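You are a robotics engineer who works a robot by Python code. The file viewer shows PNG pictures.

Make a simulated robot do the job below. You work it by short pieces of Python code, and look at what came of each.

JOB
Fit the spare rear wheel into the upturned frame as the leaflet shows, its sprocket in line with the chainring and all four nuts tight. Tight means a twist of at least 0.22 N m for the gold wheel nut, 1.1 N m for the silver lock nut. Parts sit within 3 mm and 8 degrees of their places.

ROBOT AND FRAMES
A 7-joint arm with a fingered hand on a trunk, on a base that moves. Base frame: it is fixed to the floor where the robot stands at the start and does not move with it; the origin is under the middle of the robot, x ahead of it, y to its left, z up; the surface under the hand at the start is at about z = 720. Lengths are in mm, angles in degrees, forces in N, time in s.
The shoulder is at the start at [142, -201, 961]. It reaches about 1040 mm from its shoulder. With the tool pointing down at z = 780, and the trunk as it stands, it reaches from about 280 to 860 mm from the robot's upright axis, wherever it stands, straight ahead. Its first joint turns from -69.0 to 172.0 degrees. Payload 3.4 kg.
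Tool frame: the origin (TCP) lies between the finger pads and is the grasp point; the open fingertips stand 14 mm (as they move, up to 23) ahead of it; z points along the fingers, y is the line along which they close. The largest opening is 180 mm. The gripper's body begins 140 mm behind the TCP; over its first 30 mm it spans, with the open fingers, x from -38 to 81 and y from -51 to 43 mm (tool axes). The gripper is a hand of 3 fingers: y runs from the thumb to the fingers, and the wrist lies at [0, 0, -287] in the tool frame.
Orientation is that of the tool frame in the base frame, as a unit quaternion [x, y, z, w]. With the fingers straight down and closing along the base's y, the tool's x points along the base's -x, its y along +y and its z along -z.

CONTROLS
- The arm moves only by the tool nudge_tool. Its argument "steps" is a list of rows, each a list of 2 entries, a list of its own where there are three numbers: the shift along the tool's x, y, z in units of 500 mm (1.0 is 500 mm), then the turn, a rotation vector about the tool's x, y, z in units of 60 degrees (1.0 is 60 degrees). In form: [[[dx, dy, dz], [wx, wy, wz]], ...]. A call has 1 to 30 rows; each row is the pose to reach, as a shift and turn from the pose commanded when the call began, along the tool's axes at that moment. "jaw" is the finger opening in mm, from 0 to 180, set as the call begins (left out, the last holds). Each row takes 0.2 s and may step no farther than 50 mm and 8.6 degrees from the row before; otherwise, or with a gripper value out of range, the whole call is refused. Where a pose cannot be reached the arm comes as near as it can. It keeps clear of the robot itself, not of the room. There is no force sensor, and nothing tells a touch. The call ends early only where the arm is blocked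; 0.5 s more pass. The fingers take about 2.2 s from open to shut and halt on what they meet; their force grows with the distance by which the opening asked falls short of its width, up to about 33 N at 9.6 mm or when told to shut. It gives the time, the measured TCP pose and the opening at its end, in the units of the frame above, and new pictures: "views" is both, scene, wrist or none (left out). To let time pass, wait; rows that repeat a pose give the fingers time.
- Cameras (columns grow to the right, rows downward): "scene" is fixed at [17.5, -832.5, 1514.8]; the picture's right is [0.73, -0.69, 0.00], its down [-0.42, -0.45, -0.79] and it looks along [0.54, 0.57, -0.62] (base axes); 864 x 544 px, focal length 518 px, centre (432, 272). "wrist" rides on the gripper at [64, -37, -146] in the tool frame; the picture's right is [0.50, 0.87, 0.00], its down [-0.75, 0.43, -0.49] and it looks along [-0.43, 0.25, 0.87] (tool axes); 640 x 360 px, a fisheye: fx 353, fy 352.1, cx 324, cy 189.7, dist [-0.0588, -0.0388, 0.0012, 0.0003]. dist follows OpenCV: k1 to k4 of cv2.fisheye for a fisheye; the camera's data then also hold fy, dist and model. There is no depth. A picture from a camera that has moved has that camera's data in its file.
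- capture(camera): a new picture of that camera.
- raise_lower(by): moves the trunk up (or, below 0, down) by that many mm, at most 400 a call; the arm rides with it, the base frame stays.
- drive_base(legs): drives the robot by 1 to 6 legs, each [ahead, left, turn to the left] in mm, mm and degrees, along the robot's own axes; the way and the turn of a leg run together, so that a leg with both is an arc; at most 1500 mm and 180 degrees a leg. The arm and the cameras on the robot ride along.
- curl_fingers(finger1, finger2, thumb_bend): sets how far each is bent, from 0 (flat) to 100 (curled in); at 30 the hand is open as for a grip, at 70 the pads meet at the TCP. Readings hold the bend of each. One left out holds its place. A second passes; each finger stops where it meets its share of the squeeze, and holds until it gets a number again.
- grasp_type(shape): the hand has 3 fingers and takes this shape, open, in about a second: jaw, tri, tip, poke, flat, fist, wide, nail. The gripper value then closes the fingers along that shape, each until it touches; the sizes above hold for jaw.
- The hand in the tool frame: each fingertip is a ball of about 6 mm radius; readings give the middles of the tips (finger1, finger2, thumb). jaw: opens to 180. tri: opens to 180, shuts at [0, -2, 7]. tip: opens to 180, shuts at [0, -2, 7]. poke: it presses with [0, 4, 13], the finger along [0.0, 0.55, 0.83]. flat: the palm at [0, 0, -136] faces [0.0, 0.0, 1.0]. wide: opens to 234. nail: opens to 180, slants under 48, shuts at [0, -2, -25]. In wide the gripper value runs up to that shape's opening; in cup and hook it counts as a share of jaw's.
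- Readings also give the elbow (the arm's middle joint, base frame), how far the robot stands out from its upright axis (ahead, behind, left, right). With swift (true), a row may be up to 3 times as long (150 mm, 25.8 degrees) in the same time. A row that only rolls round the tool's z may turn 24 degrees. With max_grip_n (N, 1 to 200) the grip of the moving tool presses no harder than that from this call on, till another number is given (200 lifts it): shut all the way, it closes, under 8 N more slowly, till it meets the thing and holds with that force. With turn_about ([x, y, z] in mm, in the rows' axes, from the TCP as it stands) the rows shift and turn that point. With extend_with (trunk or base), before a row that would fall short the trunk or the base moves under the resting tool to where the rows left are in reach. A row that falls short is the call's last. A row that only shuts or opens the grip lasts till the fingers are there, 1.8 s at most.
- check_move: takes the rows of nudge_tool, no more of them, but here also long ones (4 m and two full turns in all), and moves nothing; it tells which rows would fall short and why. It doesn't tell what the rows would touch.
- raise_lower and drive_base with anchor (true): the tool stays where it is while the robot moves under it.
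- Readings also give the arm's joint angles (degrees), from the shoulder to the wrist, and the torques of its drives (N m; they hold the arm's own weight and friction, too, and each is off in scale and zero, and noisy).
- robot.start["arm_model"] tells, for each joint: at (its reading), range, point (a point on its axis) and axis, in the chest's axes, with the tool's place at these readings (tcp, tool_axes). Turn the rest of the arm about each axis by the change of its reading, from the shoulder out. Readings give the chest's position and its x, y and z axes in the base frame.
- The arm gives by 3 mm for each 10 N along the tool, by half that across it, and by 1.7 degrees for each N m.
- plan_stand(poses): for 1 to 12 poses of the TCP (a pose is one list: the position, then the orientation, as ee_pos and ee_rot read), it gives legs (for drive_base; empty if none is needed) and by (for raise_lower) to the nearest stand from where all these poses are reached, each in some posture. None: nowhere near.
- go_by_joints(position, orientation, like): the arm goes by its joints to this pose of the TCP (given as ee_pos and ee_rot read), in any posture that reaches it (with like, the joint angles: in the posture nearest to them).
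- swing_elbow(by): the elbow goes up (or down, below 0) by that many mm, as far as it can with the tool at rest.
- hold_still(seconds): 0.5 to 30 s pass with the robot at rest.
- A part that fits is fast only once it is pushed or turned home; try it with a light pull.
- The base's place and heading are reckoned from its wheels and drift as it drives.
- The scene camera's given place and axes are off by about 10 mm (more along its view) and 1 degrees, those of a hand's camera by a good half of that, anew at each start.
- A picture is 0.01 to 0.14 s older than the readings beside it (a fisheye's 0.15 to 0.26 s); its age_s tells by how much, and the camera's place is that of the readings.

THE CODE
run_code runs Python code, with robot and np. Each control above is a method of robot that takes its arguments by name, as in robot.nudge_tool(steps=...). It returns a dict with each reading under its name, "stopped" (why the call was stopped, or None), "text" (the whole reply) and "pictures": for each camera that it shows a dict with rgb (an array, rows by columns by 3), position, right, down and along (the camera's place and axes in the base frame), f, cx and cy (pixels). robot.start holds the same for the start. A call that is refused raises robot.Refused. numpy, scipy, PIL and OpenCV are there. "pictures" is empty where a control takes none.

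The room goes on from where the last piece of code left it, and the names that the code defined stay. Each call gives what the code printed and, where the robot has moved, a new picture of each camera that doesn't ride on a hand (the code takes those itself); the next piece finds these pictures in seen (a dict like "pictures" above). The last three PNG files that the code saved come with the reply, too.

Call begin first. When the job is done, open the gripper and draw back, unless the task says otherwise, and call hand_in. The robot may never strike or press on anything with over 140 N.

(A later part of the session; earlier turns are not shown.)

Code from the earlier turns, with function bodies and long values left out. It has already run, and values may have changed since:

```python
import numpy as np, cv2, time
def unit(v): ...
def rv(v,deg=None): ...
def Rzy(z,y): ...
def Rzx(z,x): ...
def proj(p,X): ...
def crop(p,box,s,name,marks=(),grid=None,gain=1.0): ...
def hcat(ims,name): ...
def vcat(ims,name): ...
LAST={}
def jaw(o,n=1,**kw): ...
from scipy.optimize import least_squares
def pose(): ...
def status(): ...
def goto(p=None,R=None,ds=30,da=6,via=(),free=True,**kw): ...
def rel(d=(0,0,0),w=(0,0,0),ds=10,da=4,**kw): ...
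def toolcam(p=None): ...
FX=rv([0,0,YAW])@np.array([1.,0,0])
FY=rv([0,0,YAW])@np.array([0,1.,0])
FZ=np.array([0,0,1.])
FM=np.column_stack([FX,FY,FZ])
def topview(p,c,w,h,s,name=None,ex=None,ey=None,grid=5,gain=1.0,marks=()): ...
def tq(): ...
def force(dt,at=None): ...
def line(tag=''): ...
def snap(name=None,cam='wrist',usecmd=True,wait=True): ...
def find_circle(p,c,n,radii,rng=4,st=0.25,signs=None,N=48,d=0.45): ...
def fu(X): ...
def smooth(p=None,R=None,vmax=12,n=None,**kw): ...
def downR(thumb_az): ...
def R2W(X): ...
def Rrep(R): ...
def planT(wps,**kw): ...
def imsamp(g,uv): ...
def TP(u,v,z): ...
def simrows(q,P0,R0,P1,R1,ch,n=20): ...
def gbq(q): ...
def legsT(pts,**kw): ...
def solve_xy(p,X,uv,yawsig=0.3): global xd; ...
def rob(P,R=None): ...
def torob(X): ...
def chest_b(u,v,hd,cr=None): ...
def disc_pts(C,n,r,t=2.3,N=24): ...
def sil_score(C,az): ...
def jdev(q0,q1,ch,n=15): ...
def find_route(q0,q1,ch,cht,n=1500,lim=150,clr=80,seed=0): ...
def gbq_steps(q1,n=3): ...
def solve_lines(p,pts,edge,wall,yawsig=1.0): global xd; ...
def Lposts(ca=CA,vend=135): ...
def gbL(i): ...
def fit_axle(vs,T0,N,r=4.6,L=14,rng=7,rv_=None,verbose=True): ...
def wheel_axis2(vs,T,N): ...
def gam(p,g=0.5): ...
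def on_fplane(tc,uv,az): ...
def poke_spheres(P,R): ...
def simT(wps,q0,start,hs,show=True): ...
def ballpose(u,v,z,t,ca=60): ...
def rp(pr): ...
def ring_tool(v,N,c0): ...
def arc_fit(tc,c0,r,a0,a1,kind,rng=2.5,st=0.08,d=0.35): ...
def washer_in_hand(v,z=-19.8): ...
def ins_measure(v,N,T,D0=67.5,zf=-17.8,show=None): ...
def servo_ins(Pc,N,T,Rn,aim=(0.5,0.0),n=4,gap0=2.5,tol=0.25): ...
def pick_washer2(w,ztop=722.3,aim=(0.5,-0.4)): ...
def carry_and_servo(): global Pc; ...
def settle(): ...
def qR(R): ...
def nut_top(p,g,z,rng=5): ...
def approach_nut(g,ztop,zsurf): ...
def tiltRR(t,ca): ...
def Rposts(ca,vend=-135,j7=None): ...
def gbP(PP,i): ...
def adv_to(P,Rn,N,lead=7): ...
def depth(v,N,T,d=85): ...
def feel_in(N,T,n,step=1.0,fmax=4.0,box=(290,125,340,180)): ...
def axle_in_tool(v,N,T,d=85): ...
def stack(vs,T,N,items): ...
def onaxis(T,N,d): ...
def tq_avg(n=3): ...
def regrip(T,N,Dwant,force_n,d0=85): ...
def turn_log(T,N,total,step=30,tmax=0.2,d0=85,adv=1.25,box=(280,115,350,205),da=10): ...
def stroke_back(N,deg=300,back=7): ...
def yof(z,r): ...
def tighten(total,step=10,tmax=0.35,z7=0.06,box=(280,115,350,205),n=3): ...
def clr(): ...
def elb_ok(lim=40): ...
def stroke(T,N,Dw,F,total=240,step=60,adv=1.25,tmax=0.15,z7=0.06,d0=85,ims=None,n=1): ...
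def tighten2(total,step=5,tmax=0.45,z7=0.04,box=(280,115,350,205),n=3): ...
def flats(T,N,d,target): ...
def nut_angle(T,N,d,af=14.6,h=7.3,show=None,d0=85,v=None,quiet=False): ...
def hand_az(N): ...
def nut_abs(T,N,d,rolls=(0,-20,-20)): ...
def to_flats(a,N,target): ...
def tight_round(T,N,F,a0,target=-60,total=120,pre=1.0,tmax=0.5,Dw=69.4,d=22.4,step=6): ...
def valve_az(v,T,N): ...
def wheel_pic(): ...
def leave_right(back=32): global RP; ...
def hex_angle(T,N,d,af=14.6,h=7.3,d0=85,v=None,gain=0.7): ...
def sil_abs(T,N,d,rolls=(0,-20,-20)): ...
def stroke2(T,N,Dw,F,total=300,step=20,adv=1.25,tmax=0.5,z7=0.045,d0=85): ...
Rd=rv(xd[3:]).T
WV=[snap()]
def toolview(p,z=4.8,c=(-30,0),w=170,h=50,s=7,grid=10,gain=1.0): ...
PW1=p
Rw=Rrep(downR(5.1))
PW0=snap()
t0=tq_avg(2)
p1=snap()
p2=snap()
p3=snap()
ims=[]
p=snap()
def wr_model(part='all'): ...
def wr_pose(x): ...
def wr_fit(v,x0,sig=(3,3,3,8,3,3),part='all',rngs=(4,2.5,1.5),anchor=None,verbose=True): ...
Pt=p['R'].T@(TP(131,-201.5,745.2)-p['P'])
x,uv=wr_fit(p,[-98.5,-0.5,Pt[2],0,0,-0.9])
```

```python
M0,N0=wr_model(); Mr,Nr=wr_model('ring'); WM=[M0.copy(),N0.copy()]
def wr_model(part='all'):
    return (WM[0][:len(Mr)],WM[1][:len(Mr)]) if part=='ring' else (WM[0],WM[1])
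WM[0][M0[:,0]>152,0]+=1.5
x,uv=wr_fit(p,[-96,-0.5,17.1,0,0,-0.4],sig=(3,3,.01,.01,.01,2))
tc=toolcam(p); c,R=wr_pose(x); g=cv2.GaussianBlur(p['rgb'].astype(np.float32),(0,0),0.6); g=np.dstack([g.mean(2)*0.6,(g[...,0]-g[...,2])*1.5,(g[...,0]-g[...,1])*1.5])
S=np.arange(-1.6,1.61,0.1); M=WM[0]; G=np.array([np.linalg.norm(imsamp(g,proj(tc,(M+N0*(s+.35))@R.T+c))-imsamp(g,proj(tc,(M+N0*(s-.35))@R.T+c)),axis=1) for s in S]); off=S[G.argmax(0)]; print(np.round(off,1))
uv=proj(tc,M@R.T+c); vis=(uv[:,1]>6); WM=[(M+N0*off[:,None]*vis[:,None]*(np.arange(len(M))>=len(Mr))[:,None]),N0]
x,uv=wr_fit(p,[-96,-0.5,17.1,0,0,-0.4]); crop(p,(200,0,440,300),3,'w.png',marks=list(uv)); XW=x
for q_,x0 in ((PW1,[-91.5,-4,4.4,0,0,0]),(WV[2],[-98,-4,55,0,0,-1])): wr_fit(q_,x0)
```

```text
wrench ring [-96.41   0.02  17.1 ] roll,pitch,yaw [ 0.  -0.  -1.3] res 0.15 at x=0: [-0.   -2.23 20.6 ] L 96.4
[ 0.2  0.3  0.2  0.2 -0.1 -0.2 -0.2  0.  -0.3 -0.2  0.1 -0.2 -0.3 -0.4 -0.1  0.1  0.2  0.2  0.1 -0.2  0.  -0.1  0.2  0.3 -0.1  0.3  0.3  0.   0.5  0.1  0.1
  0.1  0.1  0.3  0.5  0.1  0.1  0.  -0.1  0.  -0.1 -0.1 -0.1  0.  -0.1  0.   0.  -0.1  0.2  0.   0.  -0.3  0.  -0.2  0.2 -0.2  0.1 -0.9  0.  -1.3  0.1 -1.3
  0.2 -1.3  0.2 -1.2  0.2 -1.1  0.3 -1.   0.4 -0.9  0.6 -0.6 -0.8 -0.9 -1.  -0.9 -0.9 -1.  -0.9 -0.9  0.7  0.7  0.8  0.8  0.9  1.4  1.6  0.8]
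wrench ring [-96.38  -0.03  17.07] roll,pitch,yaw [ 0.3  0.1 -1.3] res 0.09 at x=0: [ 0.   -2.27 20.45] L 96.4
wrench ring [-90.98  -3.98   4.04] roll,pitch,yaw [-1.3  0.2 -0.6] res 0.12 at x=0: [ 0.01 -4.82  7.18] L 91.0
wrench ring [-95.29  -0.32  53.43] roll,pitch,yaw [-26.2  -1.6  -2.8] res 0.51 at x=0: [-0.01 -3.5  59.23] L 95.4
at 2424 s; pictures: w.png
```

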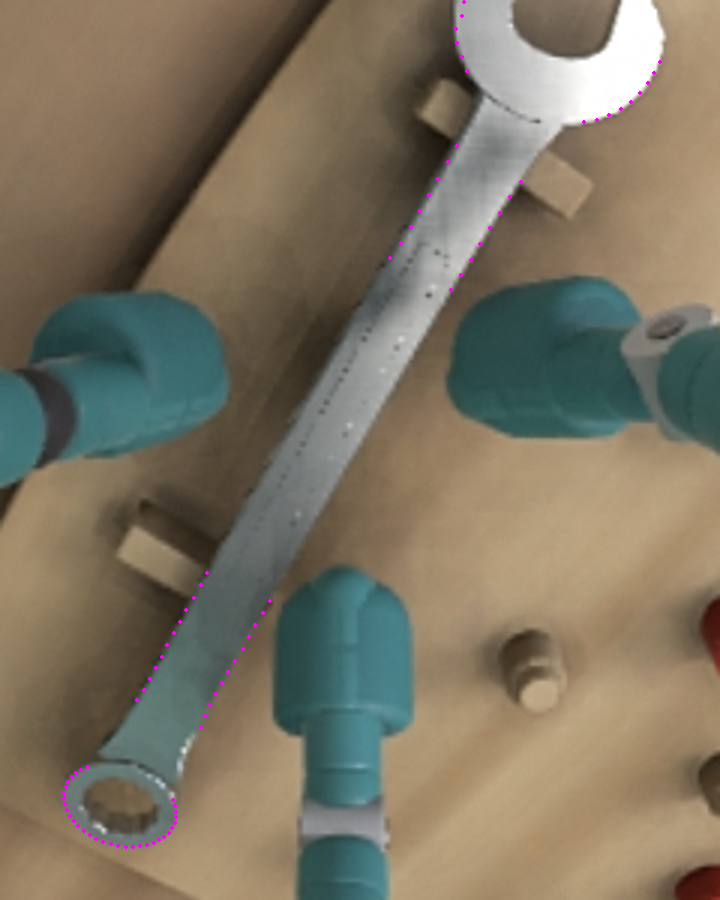

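```python
def grip_wrench(x,zmid=5.8,L=95,y0=-5.0):
    """x: wrench pose in the tool, as it lies"""
    v=snap(); c,R=wr_pose(x); Rg=v['R']@rv([0,0,x[5]]); Rg=Rzx([0,0,-1],Rg[:,0]); H=v['P']+v['R']@(c+R@[L,0,3.5]); P=H-Rg@[0,y0,zmid]
    goto([P[0],P[1],pose()[0][2]],Rg,ds=4,free=False); goto(P,Rg,ds=3,free=False); return np.array([-L,y0,zmid-3.5,0,0,0])
jaw(42); x=grip_wrench(XW); PW0=snap(); x,_=wr_fit(PW0,x); ims=[toolview(PW0,z=3,s=5)]
for F in (6,12,20):
    jaw(0,1,max_grip_n=F); v=snap(); line(); x,uv=wr_fit(v,x); ims.append(toolview(v,z=3,s=5))
    if abs(x[3])>12: break
vcat(ims,'w.png')
```

```text
wrench ring [-94.28  -4.75   1.58] roll,pitch,yaw [-0.   0.5 -0.1] res 0.1 at x=0: [ 0.03 -4.99  4.23] L 94.3
 cmd [ 520.17 -527.06  746.66] dev [-0.37  0.46  0.24] tq [ 1.23 25.15 -0.67 -7.63  0.88 -0.05  0.03] tips [  5.1   1.3   6.9  -4.1  -0.1   6.7   0.1 -11.3   6.2] o 6.5
wrench ring [-94.19  -6.68   0.71] roll,pitch,yaw [-8.7  0.6 -0.7] res 0.17 at x=0: [ 0.05 -7.31  3.12] L 94.2
 cmd [ 520.17 -527.06  746.66] dev [-0.37  0.36  0.14] tq [ 1.44 26.   -0.75 -7.63  0.85 -0.1   0.05] tips [ 3.5 -1.1  5.6 -3.2 -1.9  7.1  0.6 -7.1  5.7] o 5.3
wrench ring [-91.48  -4.03  -0.84] roll,pitch,yaw [11.7  9.4 -3. ] res 0.48 at x=0: [  0.52  -9.64 -12.61] L 92.9
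 cmd [ 520.17 -527.06  746.66] dev [-0.27  0.46  0.24] tq [ 1.51 25.38 -0.67 -7.74  0.85 -0.08  0.07] tips [ 5.3 -0.8  7.1 -2.8 -2.1  6.9 -0.2 -5.2  5. ] o 2.9
wrench ring [-86.66  -4.77  -3.98] roll,pitch,yaw [17.2  8.4 -2.2] res 0.61 at x=0: [  0.45  -9.21 -13.52] L 87.7
at 2432 s; pictures: scene, w.png
```

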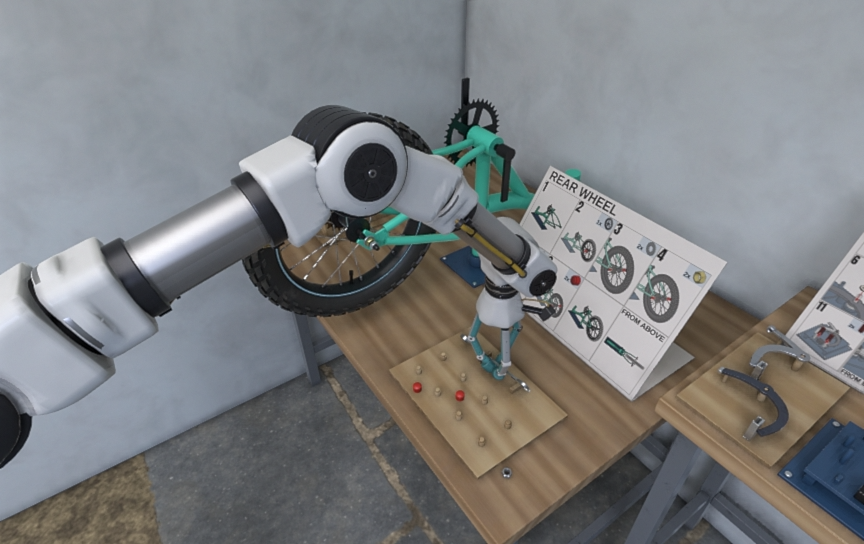

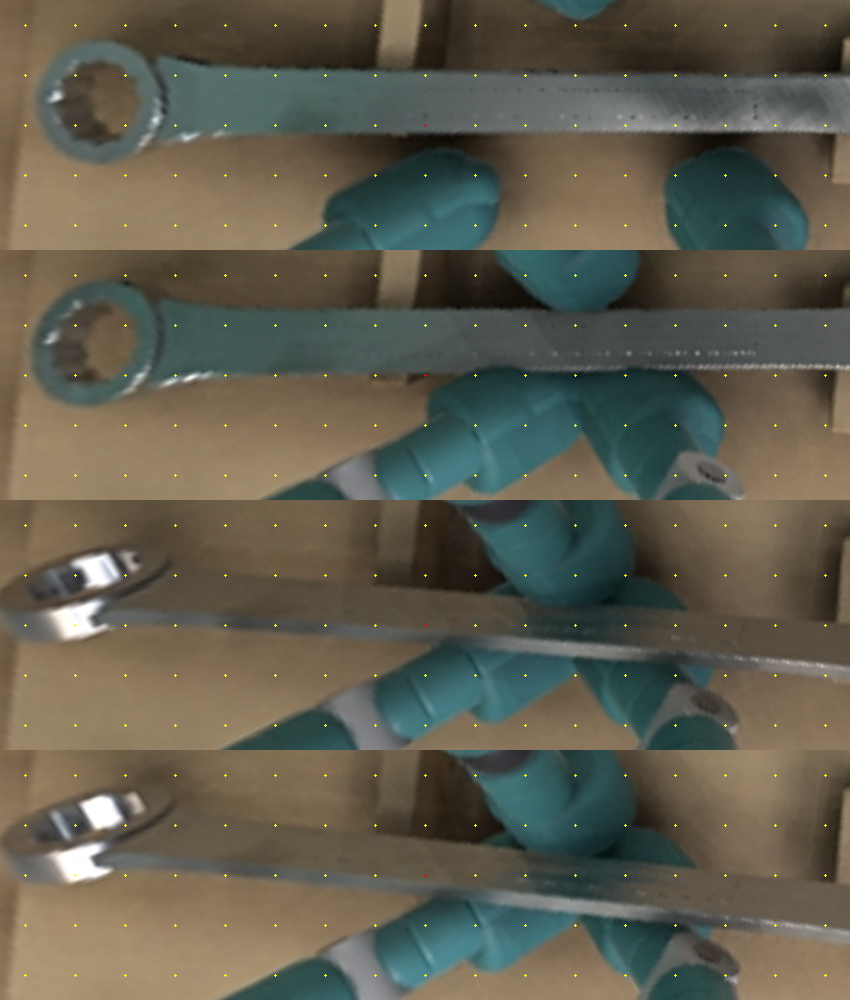

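```python
rel([0,0,-4.0],ds=2)
for o in (8,12,16,21,28,40): jaw(o,1,max_grip_n=5)
rel([0,0,19],ds=5); p=snap(); best=None
for y_ in (-9,-5,-1):
    for yw_ in (-4,0,4):
        x,uv=wr_fit(p,[-94,y_,17,0,0,yw_],sig=(3,3,.3,.1,.1,3),verbose=False); g=cv2.GaussianBlur(p['rgb'].astype(np.float32),(0,0),0.8); gm=np.hypot(cv2.Sobel(g,cv2.CV_32F,1,0),cv2.Sobel(g,cv2.CV_32F,0,1)); s=np.sqrt(imsamp(gm,uv).sum(1)).mean()
        if best is None or s>best[0]: best=(s,x)
XW,uv=wr_fit(p,best[1],sig=(3,3,.3,.1,.1,3)); crop(p,(200,0,440,300),3,'w.png',marks=list(uv)); print(fu(R2W(p['P']+p['R']@XW[:3]))+[0,0,969.6]); PWL=p
```

```text
wrench ring [-95.47  -0.23  17.58] roll,pitch,yaw [-0.   0.  -0.7] res 0.11 at x=0: [ 0.   -1.41 21.02] L 95.5
[ 120.48 -203.15  745.53]
at 2439 s; pictures: scene, w.png
```

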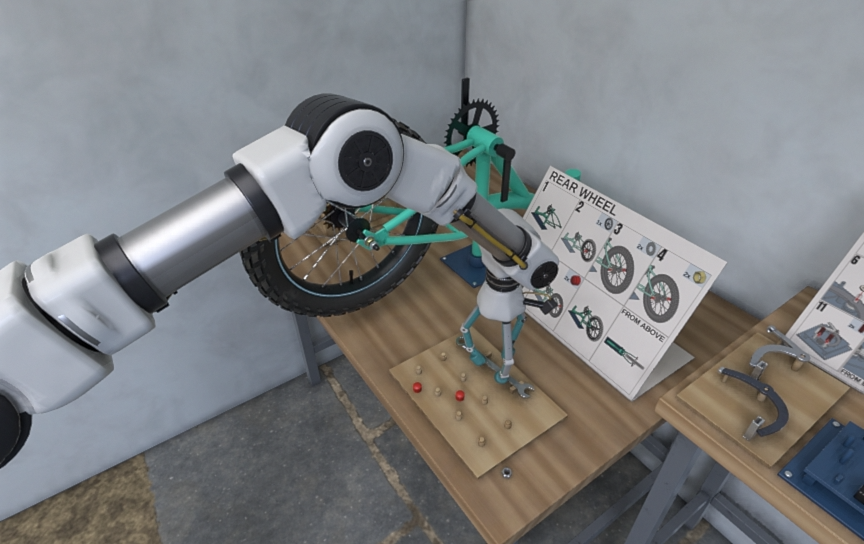

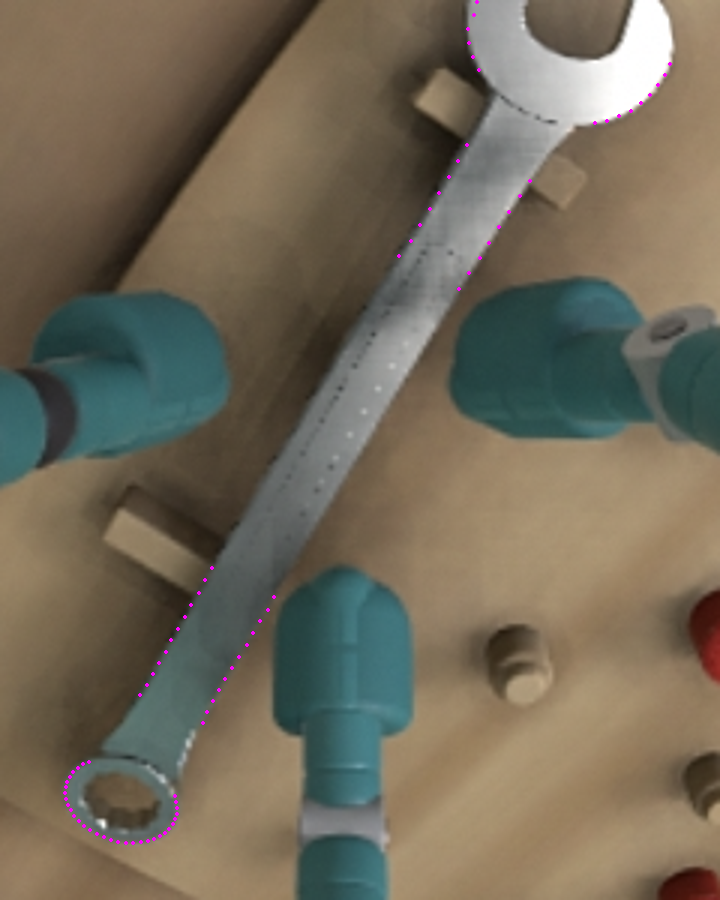

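```python
c,R=wr_pose(XW); RINGP=PWL['P']+PWL['R']@c; HD=unit((PWL['R']@R[:,0])*[1,1,0]); Rr=Rzy([0,0,-1],HD); print(RINGP,HD@Rd@FM)
P=pose()[0]; wps=[(P+[0,0,25],pose()[1]),(np.array([*(RINGP[:2]*0.5+P[:2]*0.5),790]),rv([0,0,45])@pose()[1]),(np.array([*RINGP[:2],785]),Rr)]; planT(wps+[(np.array([*RINGP[:2],749]),Rr)])
for w in wps: goto(*w,ds=20,da=7)
jaw(38); goto([*RINGP[:2],768],Rr,ds=6); p=snap(); c,s_=find_circle(p,RINGP,FZ,[12.2],rng=3); print(c,s_); status()
hcat([toolview(p,z=768-745,c=(0,20),w=70,h=100,s=6),crop(p,(0,0,640,360),1.5,None)],'w.png')
```

```text
[ 532.66 -431.96  745.01] [ 0.12 -0.99  0.  ]
ikerr 0.3 q [ -1. 103. -70.  56. -19.  49. -80.] {'palm': (76, 'frame'), 'cam': (65, 'frame'), 'fing': (48, 'table'), 'upper': (274, 'wheel'), 'elbow': (236, 'wheel'), 'fore': (78, 'frame'), 'wrist': (33, 'frame')}
[ 531.87 -433.74  745.01] 11.17139412513766
t 2445.3 pos [ 531.6 -431.6  767. ] z [ 0.  0. -1.] y [-0.1  -0.99 -0.  ] dev [-1.06  0.36 -1.  ] [ 0.22 -0.13  0.06] open 37.8 q [2.2, 107.6, -74.4, 60.7, -16.9, 48.0, -80.8] elbow [239.3, -506.1, 1273.4]
at 2445 s; pictures: scene, w.png
```

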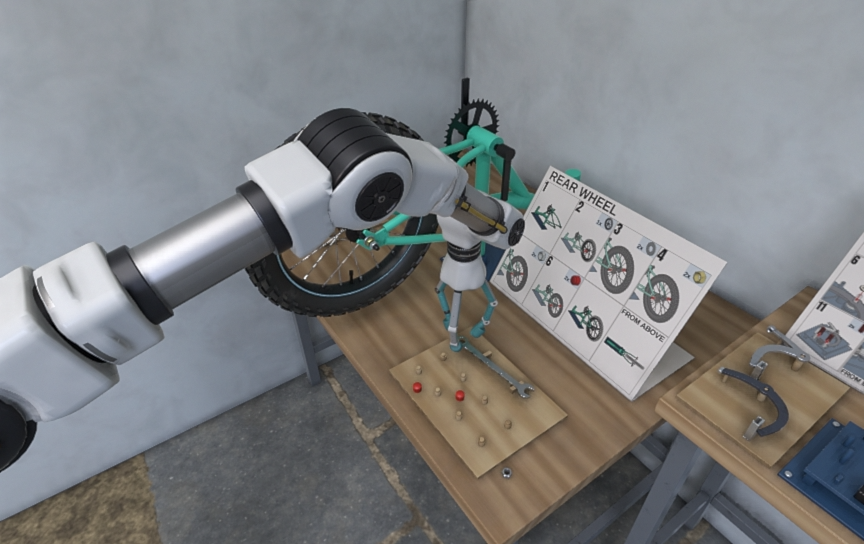

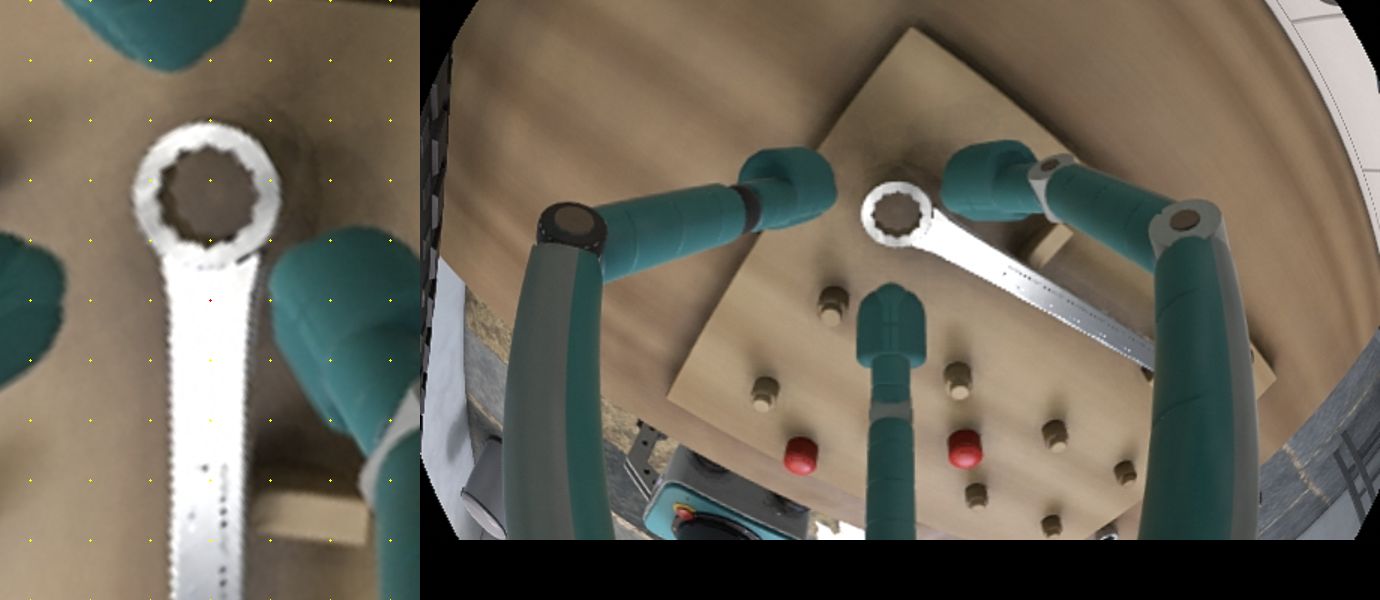

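```python
Ring0=c.copy(); goto([c[0],c[1],756],Rr,ds=4,free=False); goto([c[0],c[1],748.3],Rr,ds=3,free=False); v0=snap(); line()
Mh=[];Nh=[]
for a in np.radians(np.arange(50,311,6)): Mh.append([12.2*np.cos(a),12.2*np.sin(a),0.3]); Nh.append([np.cos(a),np.sin(a),0])
def ring_in_hand(v,z=3.5):
    c,s_=find_circle(toolcam(v),np.array([0,0,z]),[0,0,1],[12.2],rng=3); return c,s_
print(ring_in_hand(v0)); ims=[crop(v0,(270,100,560,290),2,None)]
for F in (10,25):
    jaw(0,1,max_grip_n=F); v=snap(); line(); print(ring_in_hand(v))
ims.append(crop(v,(270,100,560,290),2,None)); vG=v
rel([0,0,8],ds=2); v=snap(); line(); ims.append(crop(v,(270,100,560,290),2,None)); sc2=robot.capture(camera='scene')['pictures']['scene']; ims.append(crop(sc2,(430,300,560,410),3.4,None))
vcat([hcat(ims[:2],None),hcat(ims[2:],None)],'w.png')
```

```text
cmd [ 531.87 -433.74  748.3 ] dev [ 0.33  0.84 -1.7 ] tq [ 3.77 25.82  2.71 -7.26  0.93 -0.02  0.06] tips [ 22.4  12.4   6.8 -21.2  14.    7.1   0.2 -24.8   6.7] o 37.8
(array([-0.84,  1.58,  3.5 ]), np.float64(11.391595283654574))
 cmd [ 531.87 -433.74  748.3 ] dev [ 0.43  0.84 -1.7 ] tq [ 2.99 26.47  2.58 -7.2   0.79 -0.03  0.06] tips [ 15.2   9.2   6.8 -13.5   8.6   6.5  -0.5 -13.8   6.2] o 20.4
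(array([-0.91,  3.  ,  3.5 ]), np.float64(10.708812519829122))
 cmd [ 531.87 -433.74  748.3 ] dev [ 0.43  0.74 -1.5 ] tq [ 3.03 25.35  2.53 -7.26  0.88 -0.01  0.08] tips [ 15.2   9.2   6.8 -13.2   8.1   6.1  -0.4 -12.2   4.2] o 21.0
(array([-1.55,  0.59,  3.5 ]), np.float64(6.191209578407476))
 cmd [ 531.87 -433.74  756.3 ] dev [ 0.43 -0.26  0.3 ] tq [ 3.05 25.73  2.5  -7.47  0.93 -0.06  0.11] tips [ 14.8  10.4   7.2 -12.6   8.4   5.3   0.2 -11.4   3.7] o 20.9
at 2453 s; pictures: scene, w.png
```

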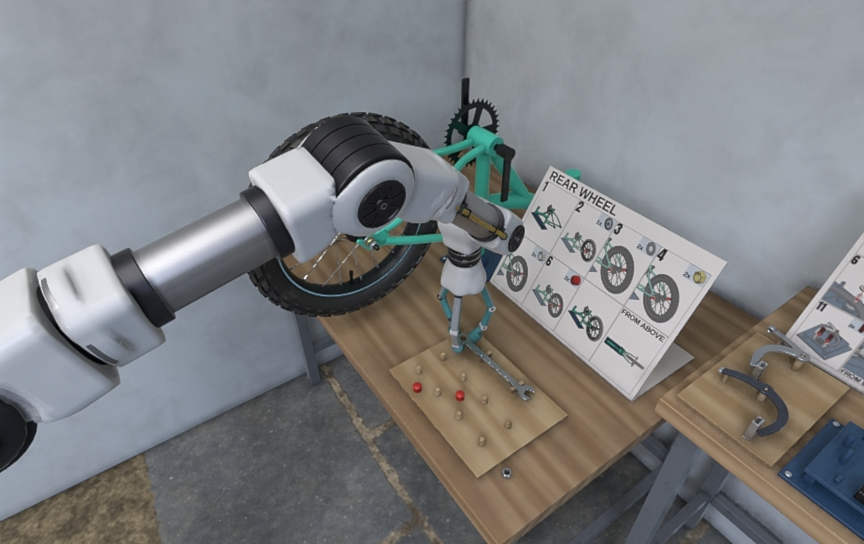

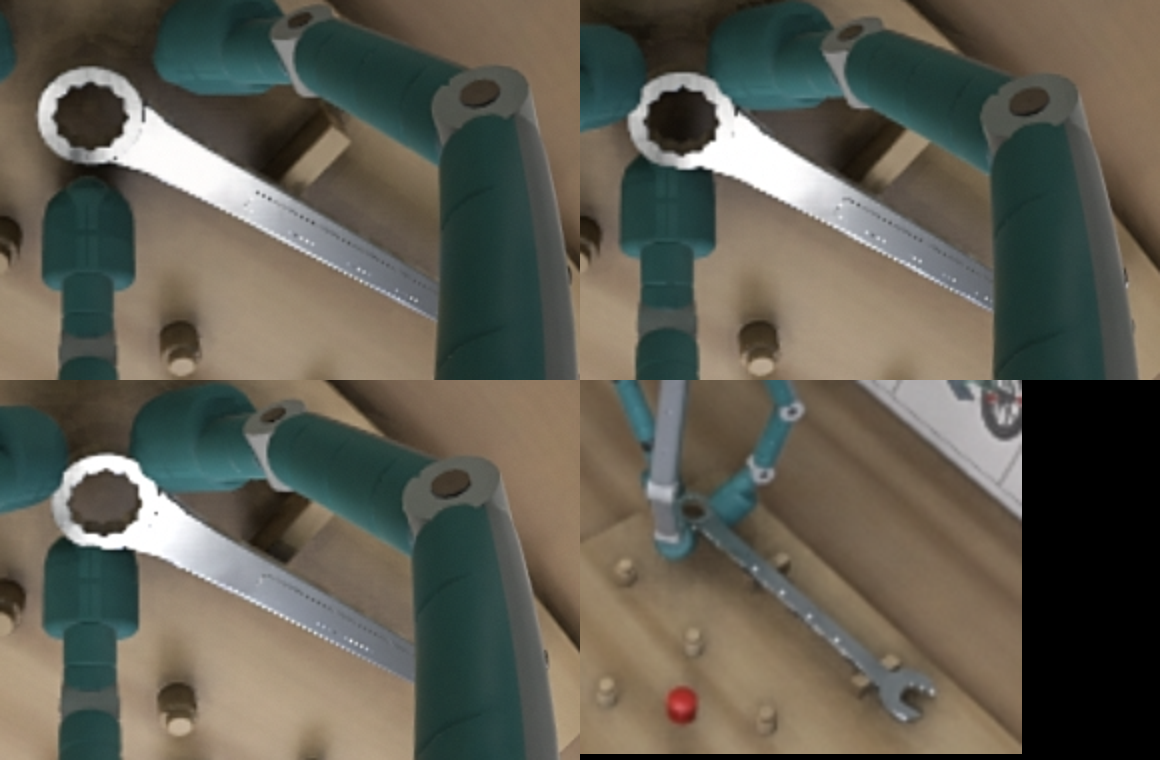

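```python
rel([0,0,-8],ds=2); jaw(24,1,max_grip_n=5); jaw(36); rel([0,0,10],ds=4); p=snap(); c,s_=find_circle(p,Ring0,FZ,[12.2],rng=4); print(c,s_)
def land(P,R,tol=0.35,n=3):
    """go there, then trim the command by what the pose reading shows"""
    P=np.array(P,float); goto(P,R,ds=3,free=False)
    for i in range(n):
        v=snap(); e=P-np.array(LAST['ee_pos'])
        if np.abs(e).max()<tol*2: break
        rel(e*0.8)
    print('landed off by',np.round(np.array(LAST['ee_pos'])-P,1))
land([c[0],c[1],750.3],Rr); v0=snap(); print(ring_in_hand(v0,5.3)); ims=[crop(v0,(270,100,560,290),2,None)]
for F in (10,25):
    jaw(0,1,max_grip_n=F); v=snap(); line(); print(ring_in_hand(v,5.3))
ims.append(crop(v,(270,100,560,290),2,None)); vG=v
rel([0,0,10],ds=2); v=snap(); line(); ims.append(crop(v,(270,100,560,290),2,None)); sc2=robot.capture(camera='scene')['pictures']['scene']; ims.append(crop(sc2,(430,300,560,410),3.4,None))
vcat([hcat(ims[:2],None),hcat(ims[2:],None)],'w.png')
```

```text
[ 530.66 -437.3   745.01] 10.451546522088215
landed off by [-0.3  0.6  0. ]
(array([0.16, 0.07, 5.3 ]), np.float64(11.576776835509577))
 cmd [ 530.66 -437.3   750.3 ] dev [-0.16  0.7  -0.1 ] tq [ 2.81 26.23  2.8  -7.22  0.89 -0.01  0.09] tips [ 15.9   9.4   7.3 -14.6   8.3   6.8   0.5 -16.3   6.5] o 21.4
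(array([0.23, 0.86, 5.3 ]), np.float64(8.664330735693369))
 cmd [ 530.66 -437.3   750.3 ] dev [-0.16  0.6   0.1 ] tq [ 2.72 25.64  2.66 -7.47  0.85  0.04  0.1 ] tips [ 15.9   9.4   7.3 -13.    6.9   6.1   0.3 -13.2   4.4] o 22.7
(array([-0.01,  2.54,  5.3 ]), np.float64(7.494651298255289))
 cmd [ 530.66 -437.3   760.3 ] dev [-0.06  0.8  -0.3 ] tq [ 3.24 26.09  2.66 -7.4   0.89 -0.04  0.08] tips [ 15.4  10.2   7.2 -12.7   7.8   5.8   1.1 -11.3   5.4] o 22.8
at 2464 s; pictures: scene, w.png
```

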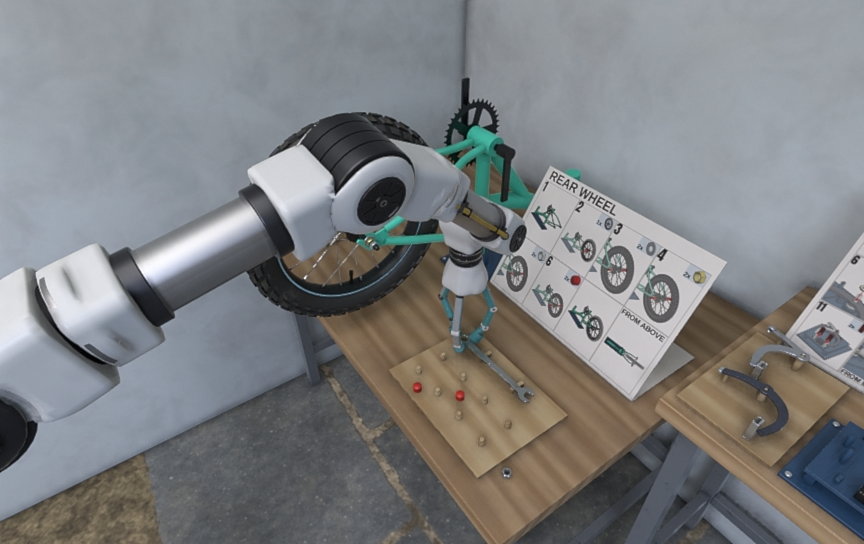

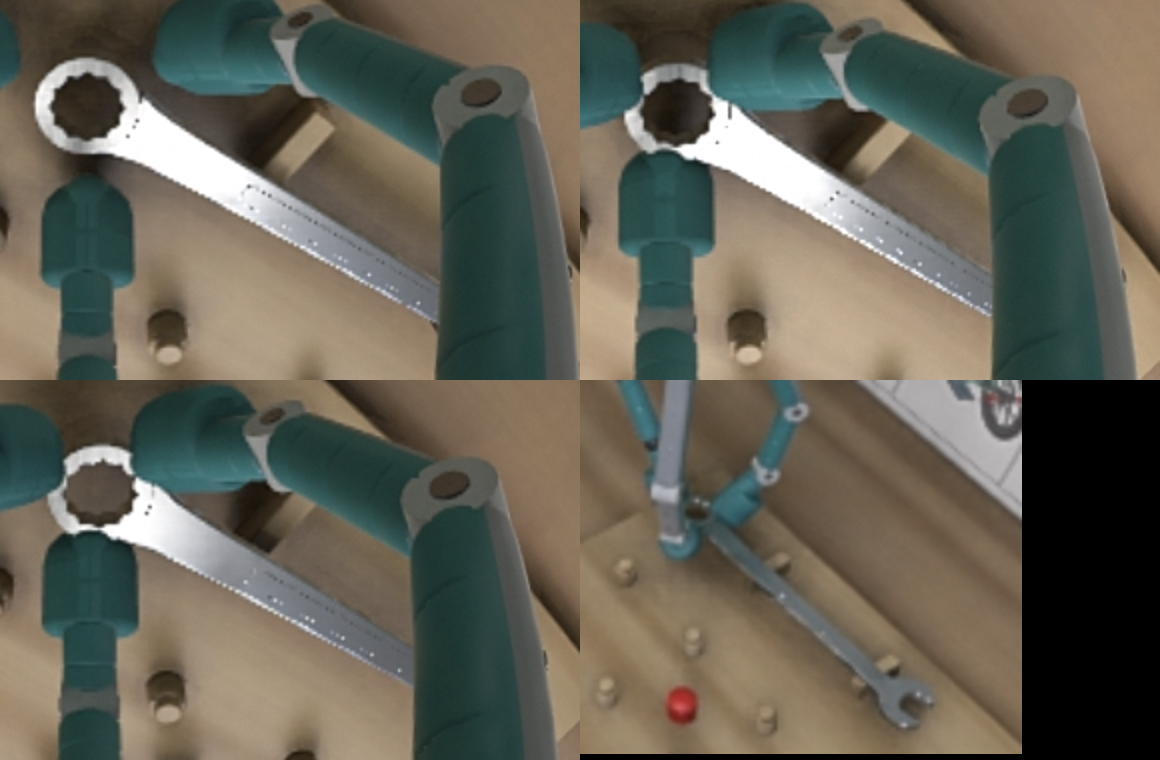

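```python
WM_edge=[WM[0].copy(),WM[1].copy()]
P_=[];N_=[]
for a in np.radians(np.arange(50,311,8)): P_.append([12.2*np.cos(a),12.2*np.sin(a),0.3]); N_.append([np.cos(a),np.sin(a),0])
for x in np.arange(26,100,3.):
    w=6.45-0.55*(x-30)/110
    for s in (-1,1): P_.append([x,s*w,1.4]); N_.append([0,s,0])
WM_ring=[np.array(P_),np.array(N_)]; WM=WM_ring
x0,_=wr_fit(v0,[0,0,5.3,0,0,90],sig=(2,2,.2,.1,.1,3)); x1,_=wr_fit(vG,x0,sig=(2,2,.7,3,.3,3)); x2,_=wr_fit(v,x1+[0,0,0,0,-3,0],sig=(1,1,.5,3,5,.3))
rel([0,0,12],ds=2); v3=snap(); line(); x3,uv=wr_fit(v3,x2+[0,0,0,0,-3,0],sig=(1,1,.5,3,5,.3),rngs=(7,4,2,1.5)); sc2=robot.capture(camera='scene')['pictures']['scene']
hcat([crop(v3,(270,100,560,290),3,None,marks=list(uv)),crop(sc2,(430,300,560,410),5,None)],'w.png')
```

```text
wrench ring [-0.14  0.18  5.94] roll,pitch,yaw [ 0.1 -0.1 91.5] res 0.3 at x=0: [ 0.   -5.14  9.44] L -5.3
wrench ring [-1.98  3.12 10.37] roll,pitch,yaw [-2.2 -0.2 92.5] res 0.13 at x=0: [ -0.14 -41.86  13.74] L -45.0
wrench ring [-1.98  4.21 10.58] roll,pitch,yaw [-3.7 -4.1 92.7] res 0.12 at x=0: [ -0.22 -37.75  11.05] L -41.9
 cmd [ 530.66 -437.3   772.3 ] dev [-0.46 -1.2  -1.2 ] tq [ 3.16 26.27  2.54 -7.89  0.84 -0.1   0.06] tips [ 14.4  10.8   7.1 -12.9   8.7   7.    0.1 -10.4   5.2] o 21.4
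wrench ring [-2.62  5.67 10.77] roll,pitch,yaw [-3.1 -9.3 95.2] res 0.13 at x=0: [ -0.14 -23.51   9.53] L -29.1
at 2466 s; pictures: scene, w.png
```

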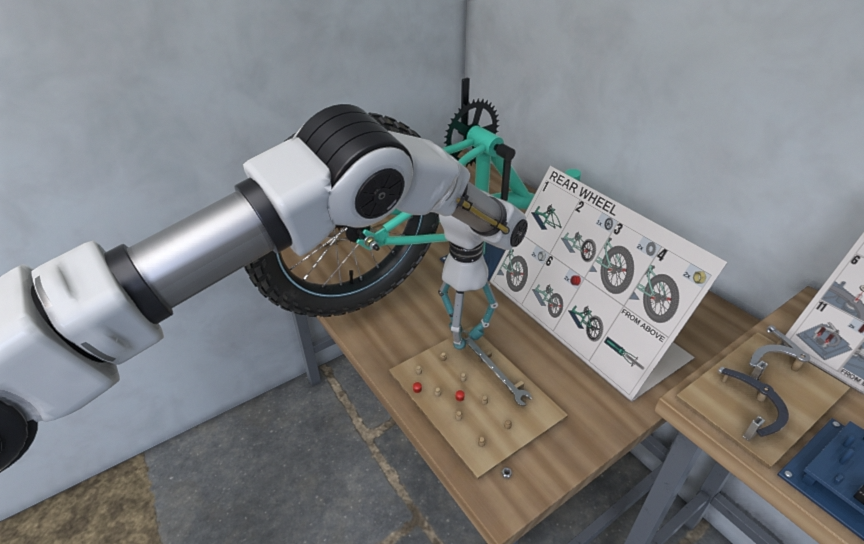

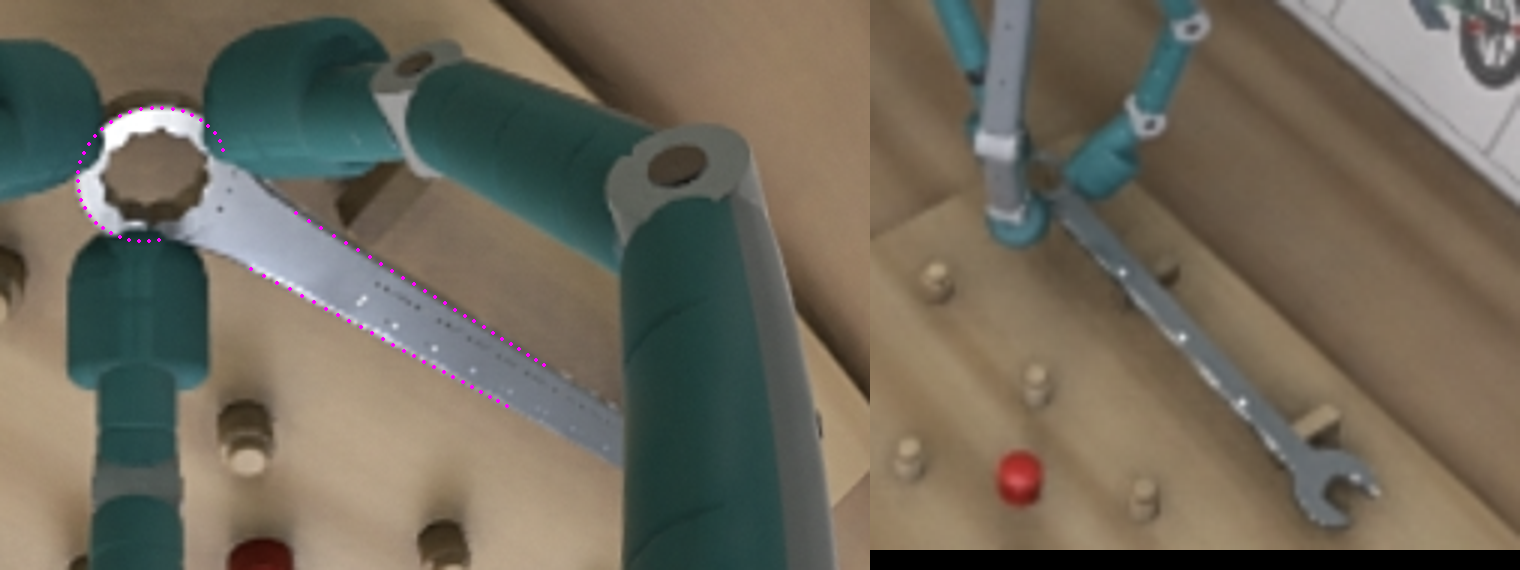

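```python
def wr_world(v,x,L): c,R=wr_pose(x); return np.round(fu(R2W(v['P']+v['R']@(c+R@[L,0,3.5])))+[0,0,969.6],1)
print(wr_world(v3,x3,0),wr_world(v3,x3,150))
P,R=pose(); smooth(P+Rd@(FX*8+FY*5)+[0,0,-8],rv([0,0,3])@R,n=8); v=snap(); x4,_=wr_fit(v,x3+[0,0,0,0,3,0],sig=(1,1,.5,3,1,3),rngs=(7,4,2,1.5)); print(wr_world(v,x4,0),wr_world(v,x4,150))
sc2=robot.capture(camera='scene')['pictures']['scene']
hcat([crop(v,(270,100,560,290),3,None,marks=list(_)),crop(sc2,(430,300,560,410),5,None)],'w.png')
```

```text
[ 117.1 -214.3  758.1] [ 121.3 -362.2  733.5]
wrench ring [-3.01  4.31 10.93] roll,pitch,yaw [-4.2 -8.  93.8] res 0.11 at x=0: [ -0.22 -40.99   8.1 ] L -45.3
[ 125.8 -207.5  749.8] [ 141.3 -355.2  728.8]
at 2469 s; pictures: scene, w.png
```

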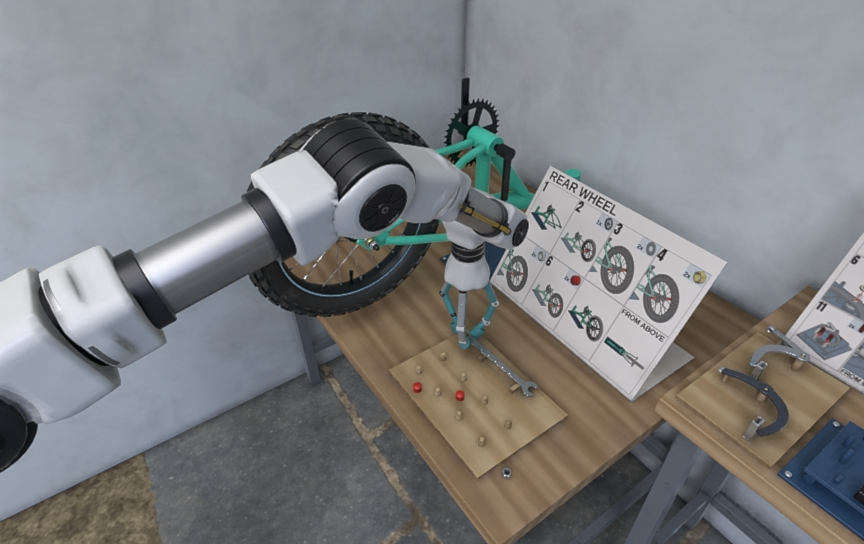

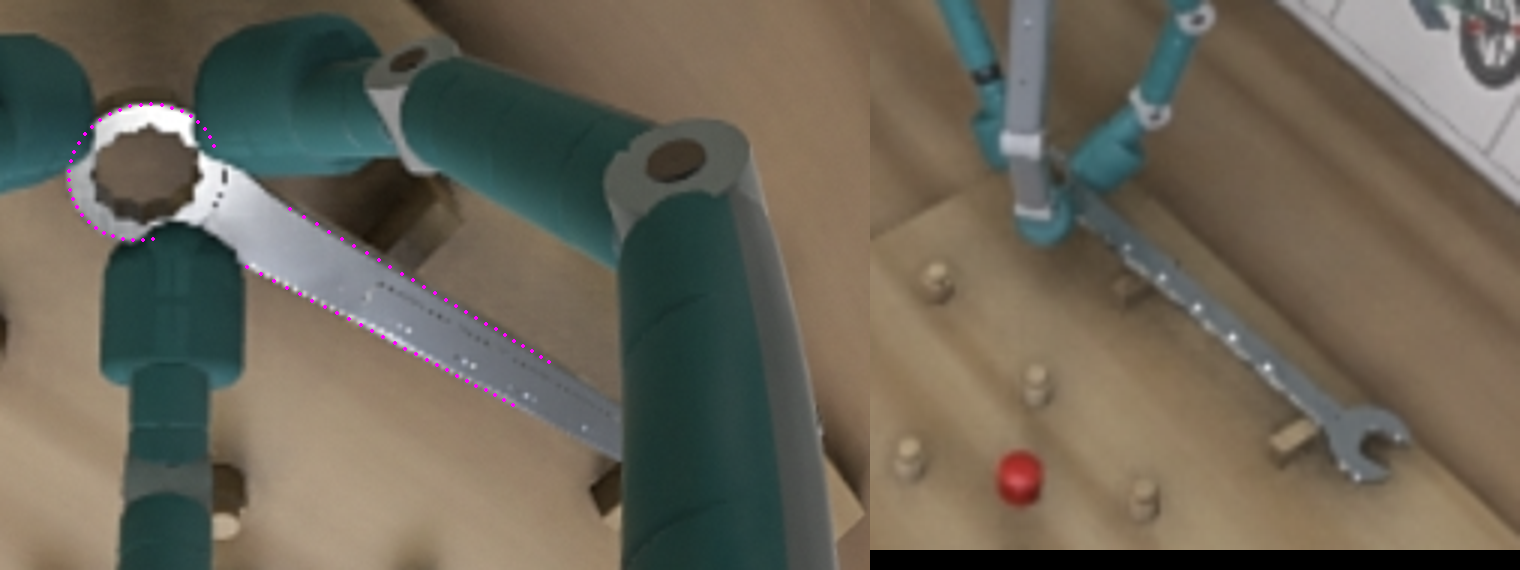

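```python
P,R=pose(); smooth(P+Rd@(FX*6+FY*3)+[0,0,-12.5],rv([0,0,-4.5])@R,n=10); line(); jaw(25,1,max_grip_n=5); jaw(38); rel([0,0,25],ds=6)
goto(TP(125,-250,795),rv([0,0,-45])@pose()[1],ds=15,da=7); Rw=Rrep(downR(1.2)); goto(TP(130,-294,790),Rw,ds=20,da=7); goto(TP(130,-294,764),Rw,ds=8); p=snap(); WM=WM_edge
def wr_find(p,z,ys=(-13,-9,-5,-1,3,7),xs=(-94,-88)):
    best=None; g=cv2.GaussianBlur(p['rgb'].astype(np.float32),(0,0),0.8); gm=np.hypot(cv2.Sobel(g,cv2.CV_32F,1,0),cv2.Sobel(g,cv2.CV_32F,0,1))
    for x_ in xs:
      for y_ in ys:
        for yw_ in (-5,0,5):
            x,uv=wr_fit(p,[x_,y_,z,0,0,yw_],sig=(4,4,.3,.1,.1,3),verbose=False); s=np.sqrt(imsamp(gm,uv).sum(1)).mean()
            if best is None or s>best[0]: best=(s,x)
    return wr_fit(p,best[1],sig=(3,3,.3,.1,.1,3))
XW,uv=wr_find(p,p['P'][2]-745.0); print(wr_world(p,XW,0),wr_world(p,XW,150)); crop(p,(200,0,440,300),3,'w.png',marks=list(uv))
```

```text
cmd [ 546.09 -432.63  751.8 ] dev [ 0.31 -1.17 -1.1 ] tq [ 3.66 26.51  2.56 -7.15  0.9  -0.1   0.02] tips [-24.6  -4.5  -5.5  32.  -17.4 -11.6  -1.    9.3   2.1] o 0.4
wrench ring [-95.31 -14.47  18.61] roll,pitch,yaw [-0.   0.   0.4] res 0.56 at x=0: [  0.   -13.79  22.08] L 95.3
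[ 141.6 -198.6  741.9] [ 143.6 -348.6  741.7]
at 2481 s; pictures: scene, w.png
```

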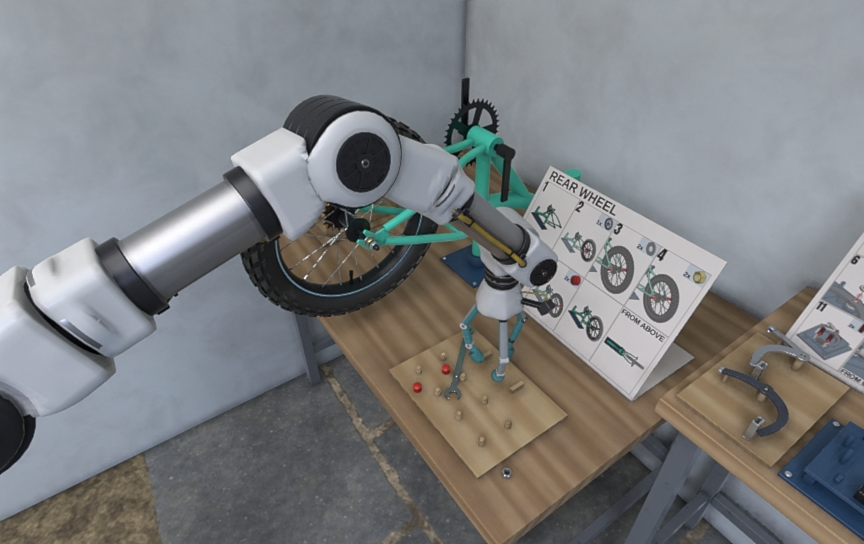

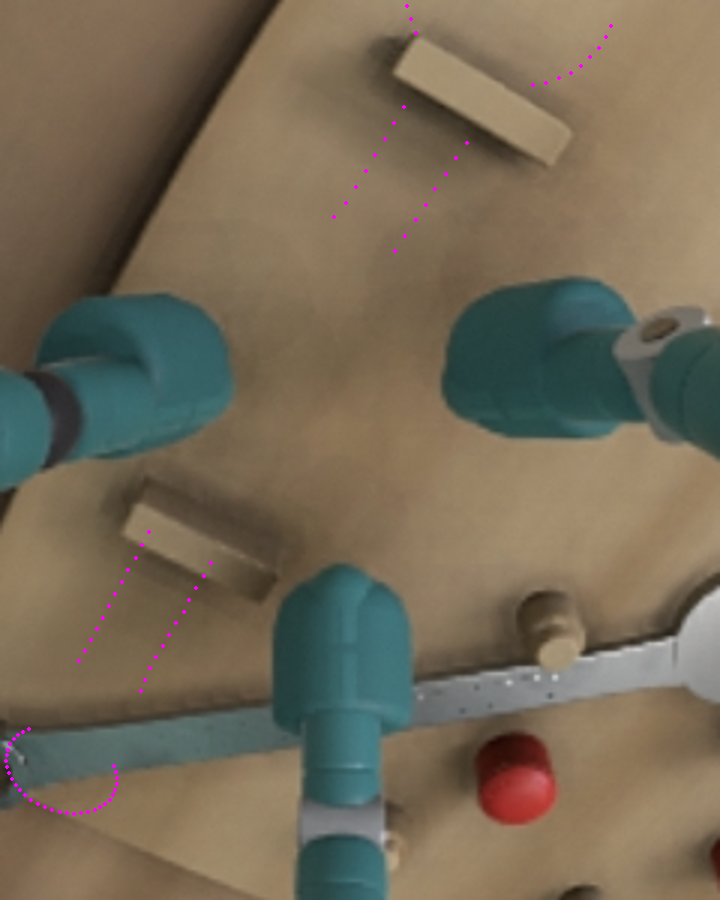

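```python
rel([0,0,45],ds=12); jaw(80); goto(TP(90,-240,830),Rw,ds=20); p=snap(); sc2=robot.capture(camera='scene')['pictures']['scene']
vcat([crop(p,(0,0,640,360),2,None),topview(p,TP(80,-260,731),260,260,2.6,ex=-Rd@FY,ey=-Rd@FX,grid=20)],'w.png'); crop(sc2,(380,300,580,460),5,'a.png')
```

```text
at 2485 s; pictures: scene, w.png, a.png
```

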